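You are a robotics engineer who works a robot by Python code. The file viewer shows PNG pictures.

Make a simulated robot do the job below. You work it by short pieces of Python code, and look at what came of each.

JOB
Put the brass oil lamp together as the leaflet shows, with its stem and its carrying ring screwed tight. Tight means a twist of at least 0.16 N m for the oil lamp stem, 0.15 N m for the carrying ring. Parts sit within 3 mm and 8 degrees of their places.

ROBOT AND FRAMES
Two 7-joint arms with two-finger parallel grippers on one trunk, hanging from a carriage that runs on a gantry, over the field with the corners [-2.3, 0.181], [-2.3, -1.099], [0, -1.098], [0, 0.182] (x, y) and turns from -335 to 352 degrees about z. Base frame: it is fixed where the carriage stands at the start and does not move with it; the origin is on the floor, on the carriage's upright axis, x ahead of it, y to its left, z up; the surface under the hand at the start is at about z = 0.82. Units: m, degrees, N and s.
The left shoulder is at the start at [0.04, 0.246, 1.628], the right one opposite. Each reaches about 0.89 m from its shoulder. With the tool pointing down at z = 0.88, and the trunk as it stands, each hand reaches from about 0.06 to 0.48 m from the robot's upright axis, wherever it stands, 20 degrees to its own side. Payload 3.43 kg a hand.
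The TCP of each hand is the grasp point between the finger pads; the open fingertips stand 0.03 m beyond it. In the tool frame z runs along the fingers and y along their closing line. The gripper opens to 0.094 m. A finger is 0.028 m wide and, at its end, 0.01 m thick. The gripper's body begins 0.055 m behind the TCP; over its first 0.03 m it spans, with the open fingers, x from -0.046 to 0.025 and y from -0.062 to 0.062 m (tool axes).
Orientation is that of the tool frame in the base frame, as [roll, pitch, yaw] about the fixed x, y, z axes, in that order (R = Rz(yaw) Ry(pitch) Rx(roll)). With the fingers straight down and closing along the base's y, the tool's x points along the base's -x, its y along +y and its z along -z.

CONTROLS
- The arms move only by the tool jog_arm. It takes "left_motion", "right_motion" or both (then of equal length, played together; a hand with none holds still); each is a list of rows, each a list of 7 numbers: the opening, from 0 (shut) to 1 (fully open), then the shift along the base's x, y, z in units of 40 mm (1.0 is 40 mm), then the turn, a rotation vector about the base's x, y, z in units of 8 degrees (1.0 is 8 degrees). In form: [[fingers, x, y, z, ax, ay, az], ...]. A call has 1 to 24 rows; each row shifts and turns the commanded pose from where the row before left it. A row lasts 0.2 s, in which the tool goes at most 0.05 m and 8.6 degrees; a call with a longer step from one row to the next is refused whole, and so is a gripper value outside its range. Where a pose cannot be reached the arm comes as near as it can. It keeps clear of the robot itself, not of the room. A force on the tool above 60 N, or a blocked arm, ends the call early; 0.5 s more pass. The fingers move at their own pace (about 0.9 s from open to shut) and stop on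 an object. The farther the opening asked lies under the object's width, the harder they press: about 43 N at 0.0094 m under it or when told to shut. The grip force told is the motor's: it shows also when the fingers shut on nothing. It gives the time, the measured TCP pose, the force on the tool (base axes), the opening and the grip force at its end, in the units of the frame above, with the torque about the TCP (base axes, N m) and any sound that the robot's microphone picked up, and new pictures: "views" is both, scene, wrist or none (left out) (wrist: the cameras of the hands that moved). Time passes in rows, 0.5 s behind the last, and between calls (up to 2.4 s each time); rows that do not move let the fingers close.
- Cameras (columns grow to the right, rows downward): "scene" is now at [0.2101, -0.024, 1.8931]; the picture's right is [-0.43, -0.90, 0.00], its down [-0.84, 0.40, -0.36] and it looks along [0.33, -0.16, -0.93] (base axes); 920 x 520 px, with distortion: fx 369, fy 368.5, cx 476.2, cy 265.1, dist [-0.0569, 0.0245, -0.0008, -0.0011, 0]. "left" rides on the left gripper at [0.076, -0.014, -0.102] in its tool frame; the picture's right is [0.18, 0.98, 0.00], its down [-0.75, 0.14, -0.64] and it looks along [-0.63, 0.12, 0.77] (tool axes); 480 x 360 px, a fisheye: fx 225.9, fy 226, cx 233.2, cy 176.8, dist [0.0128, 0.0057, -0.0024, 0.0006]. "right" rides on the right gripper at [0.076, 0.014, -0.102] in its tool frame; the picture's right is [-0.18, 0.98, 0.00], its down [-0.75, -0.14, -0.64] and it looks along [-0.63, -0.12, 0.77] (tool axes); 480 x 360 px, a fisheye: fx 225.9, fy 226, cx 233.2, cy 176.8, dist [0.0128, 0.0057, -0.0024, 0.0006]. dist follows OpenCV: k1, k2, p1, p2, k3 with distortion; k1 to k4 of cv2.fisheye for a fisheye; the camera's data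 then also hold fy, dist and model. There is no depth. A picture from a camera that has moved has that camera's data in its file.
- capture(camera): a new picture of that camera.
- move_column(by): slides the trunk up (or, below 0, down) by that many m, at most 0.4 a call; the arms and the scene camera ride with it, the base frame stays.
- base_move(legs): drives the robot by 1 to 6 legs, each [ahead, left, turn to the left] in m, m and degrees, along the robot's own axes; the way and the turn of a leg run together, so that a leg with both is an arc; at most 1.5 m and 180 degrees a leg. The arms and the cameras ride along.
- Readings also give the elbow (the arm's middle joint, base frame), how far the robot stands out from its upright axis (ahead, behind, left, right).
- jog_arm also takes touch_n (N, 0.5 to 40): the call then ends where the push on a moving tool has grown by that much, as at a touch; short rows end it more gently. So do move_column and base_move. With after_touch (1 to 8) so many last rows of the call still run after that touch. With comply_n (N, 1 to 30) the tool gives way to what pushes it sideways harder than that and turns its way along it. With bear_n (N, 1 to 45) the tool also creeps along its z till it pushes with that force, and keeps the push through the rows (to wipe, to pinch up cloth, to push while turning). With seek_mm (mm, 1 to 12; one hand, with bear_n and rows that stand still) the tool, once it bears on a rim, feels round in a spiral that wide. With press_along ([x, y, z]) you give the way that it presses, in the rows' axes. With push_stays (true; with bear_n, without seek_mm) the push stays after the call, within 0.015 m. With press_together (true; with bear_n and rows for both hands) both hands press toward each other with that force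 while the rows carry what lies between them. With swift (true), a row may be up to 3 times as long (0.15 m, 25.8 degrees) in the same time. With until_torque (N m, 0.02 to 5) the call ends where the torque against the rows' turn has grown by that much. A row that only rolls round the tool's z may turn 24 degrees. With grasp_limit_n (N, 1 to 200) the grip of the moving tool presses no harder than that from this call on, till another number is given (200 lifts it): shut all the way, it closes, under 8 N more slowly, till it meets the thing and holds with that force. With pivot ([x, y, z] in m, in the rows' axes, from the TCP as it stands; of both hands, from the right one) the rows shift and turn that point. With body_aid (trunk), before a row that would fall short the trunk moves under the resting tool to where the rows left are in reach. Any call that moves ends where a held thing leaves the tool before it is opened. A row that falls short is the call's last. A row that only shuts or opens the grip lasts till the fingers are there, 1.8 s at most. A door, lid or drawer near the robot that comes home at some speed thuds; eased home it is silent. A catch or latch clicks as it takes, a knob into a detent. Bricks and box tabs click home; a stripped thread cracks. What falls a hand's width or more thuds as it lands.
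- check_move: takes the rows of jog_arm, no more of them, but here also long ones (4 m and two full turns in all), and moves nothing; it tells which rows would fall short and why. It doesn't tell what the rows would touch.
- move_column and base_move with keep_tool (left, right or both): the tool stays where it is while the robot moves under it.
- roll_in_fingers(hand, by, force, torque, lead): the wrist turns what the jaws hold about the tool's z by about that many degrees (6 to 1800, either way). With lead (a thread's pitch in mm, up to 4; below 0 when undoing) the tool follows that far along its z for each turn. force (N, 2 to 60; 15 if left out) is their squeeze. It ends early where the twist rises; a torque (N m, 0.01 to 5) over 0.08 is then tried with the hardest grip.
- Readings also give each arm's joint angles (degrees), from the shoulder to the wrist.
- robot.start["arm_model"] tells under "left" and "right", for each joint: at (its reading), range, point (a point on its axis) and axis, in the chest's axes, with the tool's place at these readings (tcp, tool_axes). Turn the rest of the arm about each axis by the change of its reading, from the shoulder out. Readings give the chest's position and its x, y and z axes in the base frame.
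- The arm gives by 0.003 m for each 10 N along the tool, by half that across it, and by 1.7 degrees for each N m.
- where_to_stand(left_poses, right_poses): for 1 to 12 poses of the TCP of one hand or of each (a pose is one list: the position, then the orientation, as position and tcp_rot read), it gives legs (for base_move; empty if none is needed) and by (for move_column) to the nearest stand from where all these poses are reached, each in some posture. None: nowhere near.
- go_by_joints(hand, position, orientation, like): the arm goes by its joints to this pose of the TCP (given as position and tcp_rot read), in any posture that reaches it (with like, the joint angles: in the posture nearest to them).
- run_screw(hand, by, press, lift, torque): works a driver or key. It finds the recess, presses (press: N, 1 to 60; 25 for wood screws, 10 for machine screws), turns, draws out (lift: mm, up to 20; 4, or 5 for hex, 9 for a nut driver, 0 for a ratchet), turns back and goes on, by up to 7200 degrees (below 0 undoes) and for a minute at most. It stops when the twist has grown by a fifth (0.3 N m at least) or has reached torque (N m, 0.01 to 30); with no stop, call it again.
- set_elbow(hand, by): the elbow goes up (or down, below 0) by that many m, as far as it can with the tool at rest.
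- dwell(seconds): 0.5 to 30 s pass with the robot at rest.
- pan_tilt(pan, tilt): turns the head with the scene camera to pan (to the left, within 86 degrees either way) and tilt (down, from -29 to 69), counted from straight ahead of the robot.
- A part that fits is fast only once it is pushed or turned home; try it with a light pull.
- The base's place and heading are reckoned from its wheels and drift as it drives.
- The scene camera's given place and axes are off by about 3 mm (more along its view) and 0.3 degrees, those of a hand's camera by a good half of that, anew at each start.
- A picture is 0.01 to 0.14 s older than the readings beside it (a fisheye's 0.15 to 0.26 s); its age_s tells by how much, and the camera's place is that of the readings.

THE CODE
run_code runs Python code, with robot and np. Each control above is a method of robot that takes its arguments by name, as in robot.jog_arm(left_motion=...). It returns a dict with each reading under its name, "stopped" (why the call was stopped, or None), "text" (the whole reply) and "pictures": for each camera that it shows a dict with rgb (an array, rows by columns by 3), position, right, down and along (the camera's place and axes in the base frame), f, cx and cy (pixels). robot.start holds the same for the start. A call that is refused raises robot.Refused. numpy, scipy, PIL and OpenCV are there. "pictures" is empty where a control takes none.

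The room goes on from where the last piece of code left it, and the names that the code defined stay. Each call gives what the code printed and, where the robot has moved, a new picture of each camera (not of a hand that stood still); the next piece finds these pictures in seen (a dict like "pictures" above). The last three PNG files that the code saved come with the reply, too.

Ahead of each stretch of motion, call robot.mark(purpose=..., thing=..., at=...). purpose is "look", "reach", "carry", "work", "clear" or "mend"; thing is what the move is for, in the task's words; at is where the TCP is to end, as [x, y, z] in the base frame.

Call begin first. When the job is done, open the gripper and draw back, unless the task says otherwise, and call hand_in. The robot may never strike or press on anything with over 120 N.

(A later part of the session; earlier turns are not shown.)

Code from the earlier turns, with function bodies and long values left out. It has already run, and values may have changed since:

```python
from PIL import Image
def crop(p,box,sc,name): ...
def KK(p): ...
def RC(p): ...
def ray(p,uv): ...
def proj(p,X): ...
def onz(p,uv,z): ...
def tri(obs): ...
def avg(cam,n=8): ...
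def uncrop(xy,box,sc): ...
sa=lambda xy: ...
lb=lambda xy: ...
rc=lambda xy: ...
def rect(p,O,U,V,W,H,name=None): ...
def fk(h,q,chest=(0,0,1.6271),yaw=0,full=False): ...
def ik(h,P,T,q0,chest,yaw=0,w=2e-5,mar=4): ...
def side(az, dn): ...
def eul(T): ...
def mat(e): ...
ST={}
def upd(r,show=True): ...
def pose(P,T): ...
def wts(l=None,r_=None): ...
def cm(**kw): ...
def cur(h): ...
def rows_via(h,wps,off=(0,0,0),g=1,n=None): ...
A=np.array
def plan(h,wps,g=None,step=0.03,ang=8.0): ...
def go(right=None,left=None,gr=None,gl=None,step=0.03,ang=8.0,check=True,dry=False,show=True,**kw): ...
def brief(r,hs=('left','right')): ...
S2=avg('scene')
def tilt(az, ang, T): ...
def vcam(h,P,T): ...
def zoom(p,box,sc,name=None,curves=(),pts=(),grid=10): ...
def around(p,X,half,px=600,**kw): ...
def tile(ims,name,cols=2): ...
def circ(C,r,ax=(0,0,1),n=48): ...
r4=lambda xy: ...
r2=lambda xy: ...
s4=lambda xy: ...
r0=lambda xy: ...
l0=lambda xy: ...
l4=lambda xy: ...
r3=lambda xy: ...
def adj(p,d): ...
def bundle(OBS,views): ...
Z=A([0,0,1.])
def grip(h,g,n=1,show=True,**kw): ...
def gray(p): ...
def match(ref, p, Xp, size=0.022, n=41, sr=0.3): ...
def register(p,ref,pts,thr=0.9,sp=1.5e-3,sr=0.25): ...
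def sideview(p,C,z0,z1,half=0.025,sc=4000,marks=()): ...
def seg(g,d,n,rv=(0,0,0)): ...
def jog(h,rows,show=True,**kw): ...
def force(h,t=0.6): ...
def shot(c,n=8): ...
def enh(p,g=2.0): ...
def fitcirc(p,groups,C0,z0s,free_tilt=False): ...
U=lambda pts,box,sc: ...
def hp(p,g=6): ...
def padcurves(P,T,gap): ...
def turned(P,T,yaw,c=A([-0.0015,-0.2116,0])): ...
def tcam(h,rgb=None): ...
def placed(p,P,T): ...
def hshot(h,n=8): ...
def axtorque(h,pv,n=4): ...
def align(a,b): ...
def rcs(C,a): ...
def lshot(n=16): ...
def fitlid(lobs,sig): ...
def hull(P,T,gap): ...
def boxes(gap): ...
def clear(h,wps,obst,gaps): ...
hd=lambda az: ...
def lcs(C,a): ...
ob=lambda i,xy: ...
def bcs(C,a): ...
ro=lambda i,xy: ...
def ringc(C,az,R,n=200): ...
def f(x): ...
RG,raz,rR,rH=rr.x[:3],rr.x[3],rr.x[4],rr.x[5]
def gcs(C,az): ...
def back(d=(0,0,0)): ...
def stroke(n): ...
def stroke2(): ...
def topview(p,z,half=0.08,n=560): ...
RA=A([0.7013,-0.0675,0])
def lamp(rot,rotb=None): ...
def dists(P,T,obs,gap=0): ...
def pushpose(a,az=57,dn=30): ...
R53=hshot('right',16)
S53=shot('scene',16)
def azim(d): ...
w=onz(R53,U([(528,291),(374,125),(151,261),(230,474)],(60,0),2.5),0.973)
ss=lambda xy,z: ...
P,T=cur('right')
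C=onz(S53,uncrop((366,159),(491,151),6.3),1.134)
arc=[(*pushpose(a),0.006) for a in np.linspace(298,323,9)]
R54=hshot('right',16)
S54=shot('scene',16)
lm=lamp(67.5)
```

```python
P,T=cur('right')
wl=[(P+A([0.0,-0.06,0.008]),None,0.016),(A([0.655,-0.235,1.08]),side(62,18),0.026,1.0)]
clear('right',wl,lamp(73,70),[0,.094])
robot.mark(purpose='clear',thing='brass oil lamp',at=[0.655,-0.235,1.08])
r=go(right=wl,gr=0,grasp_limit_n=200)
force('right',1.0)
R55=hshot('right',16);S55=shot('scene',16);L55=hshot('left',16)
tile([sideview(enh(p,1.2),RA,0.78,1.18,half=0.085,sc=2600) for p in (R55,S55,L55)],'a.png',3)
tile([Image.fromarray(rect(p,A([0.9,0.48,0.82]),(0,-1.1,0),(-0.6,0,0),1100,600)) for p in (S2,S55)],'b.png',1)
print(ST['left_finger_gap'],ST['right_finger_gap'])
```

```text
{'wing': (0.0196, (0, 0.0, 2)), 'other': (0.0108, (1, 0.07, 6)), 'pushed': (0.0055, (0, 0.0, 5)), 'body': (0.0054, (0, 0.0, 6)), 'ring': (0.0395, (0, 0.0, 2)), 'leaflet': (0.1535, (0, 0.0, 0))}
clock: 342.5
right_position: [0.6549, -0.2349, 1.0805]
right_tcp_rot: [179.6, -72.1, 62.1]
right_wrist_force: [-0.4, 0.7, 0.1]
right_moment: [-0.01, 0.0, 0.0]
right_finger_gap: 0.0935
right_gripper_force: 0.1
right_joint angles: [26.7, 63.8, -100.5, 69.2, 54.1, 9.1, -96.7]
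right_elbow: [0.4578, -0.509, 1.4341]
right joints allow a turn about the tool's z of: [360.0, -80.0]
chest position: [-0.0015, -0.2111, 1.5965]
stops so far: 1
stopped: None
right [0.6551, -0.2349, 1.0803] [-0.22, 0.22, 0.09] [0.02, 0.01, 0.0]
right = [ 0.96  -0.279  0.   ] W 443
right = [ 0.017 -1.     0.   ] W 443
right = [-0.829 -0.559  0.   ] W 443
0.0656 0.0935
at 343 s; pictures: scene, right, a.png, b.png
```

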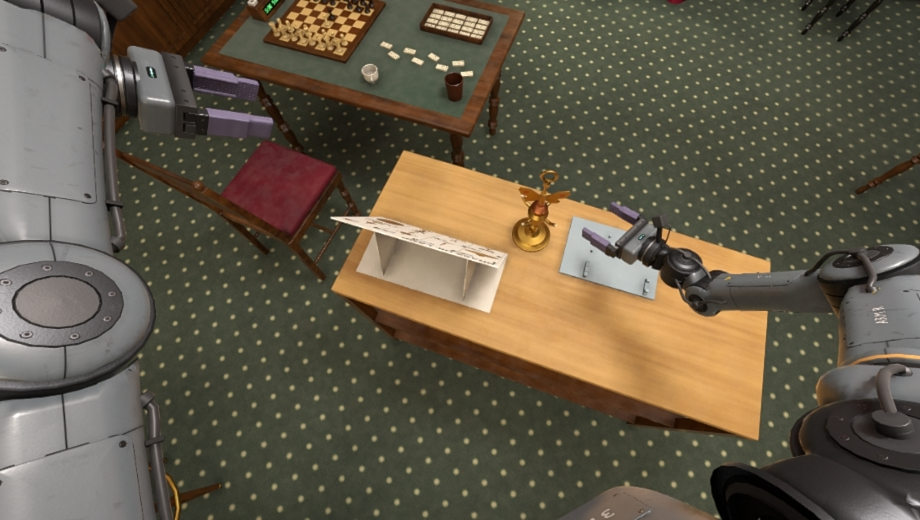

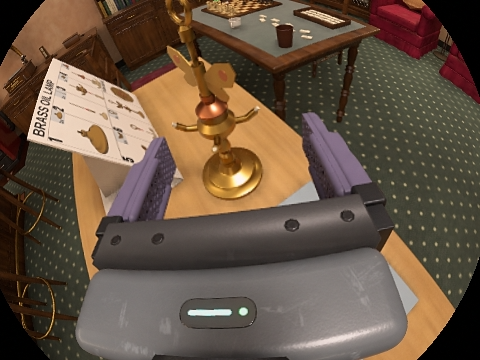

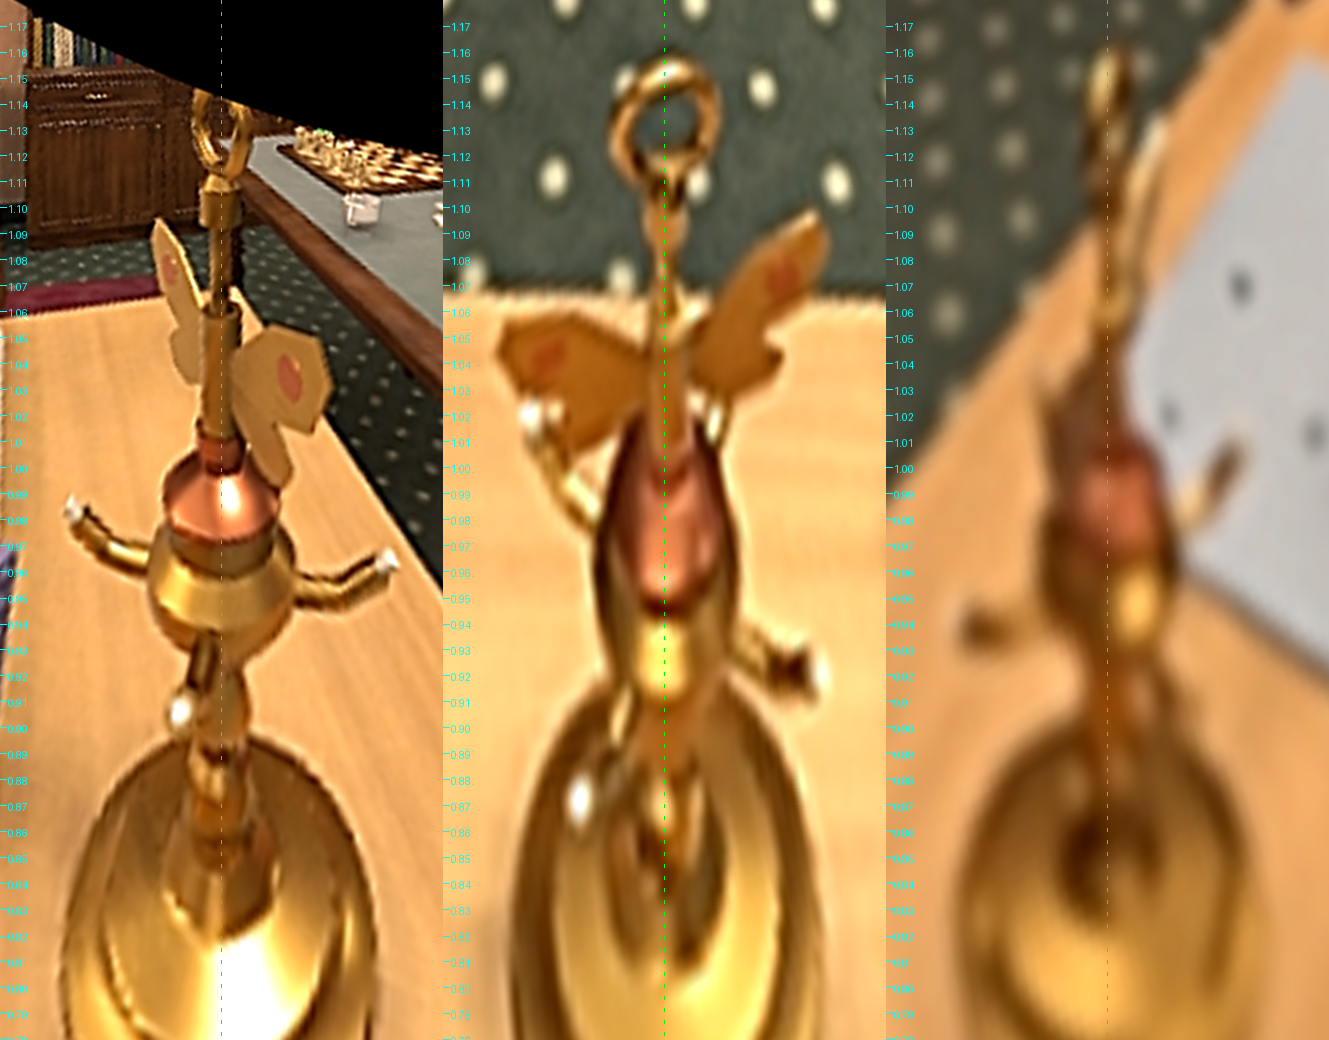

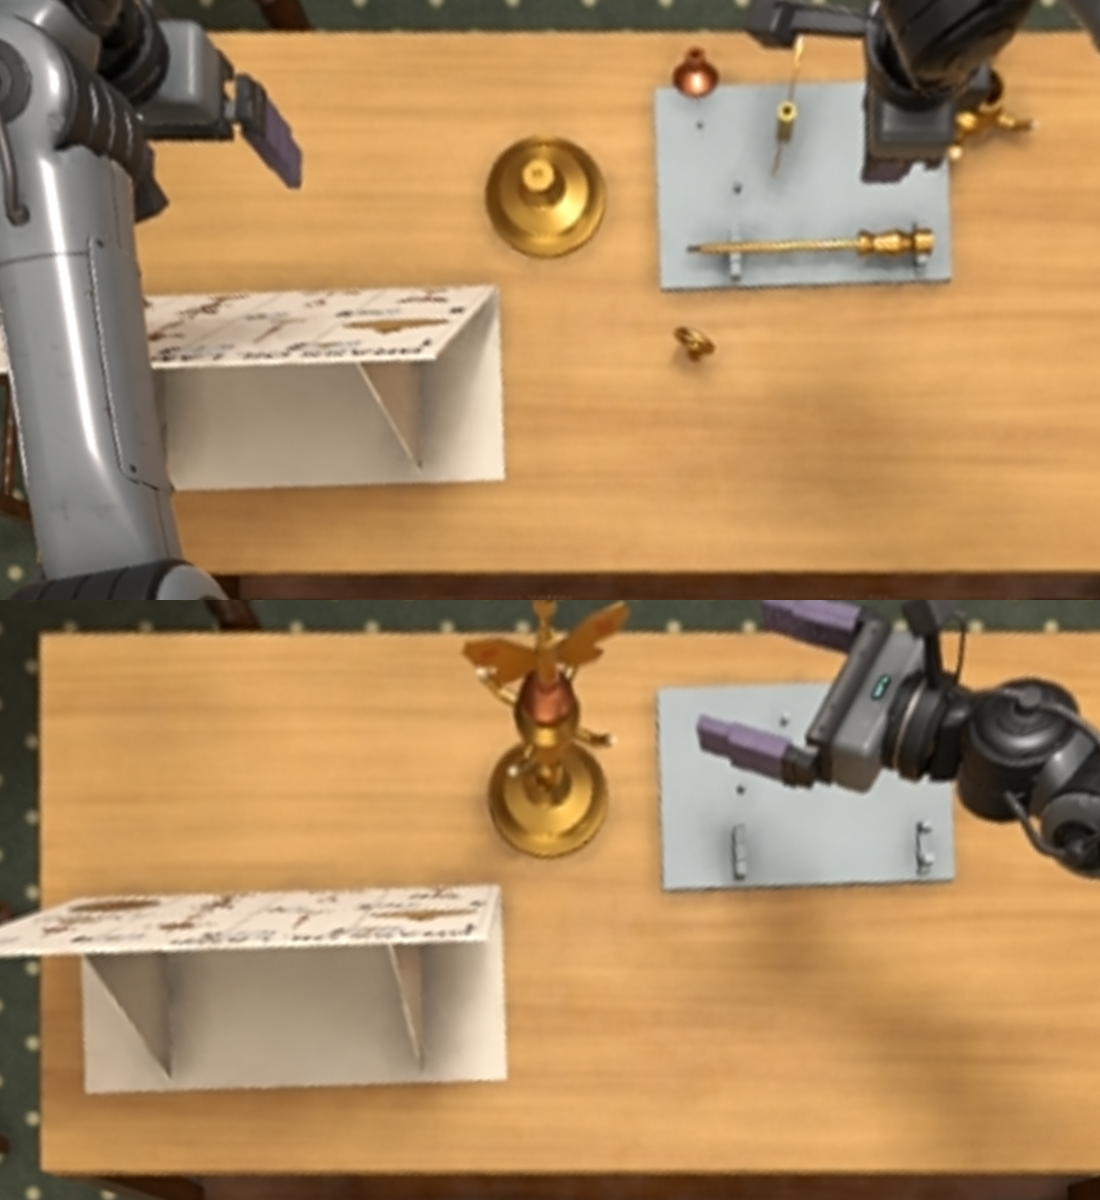

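Request:
hand_in()

```text
Handed in.
```

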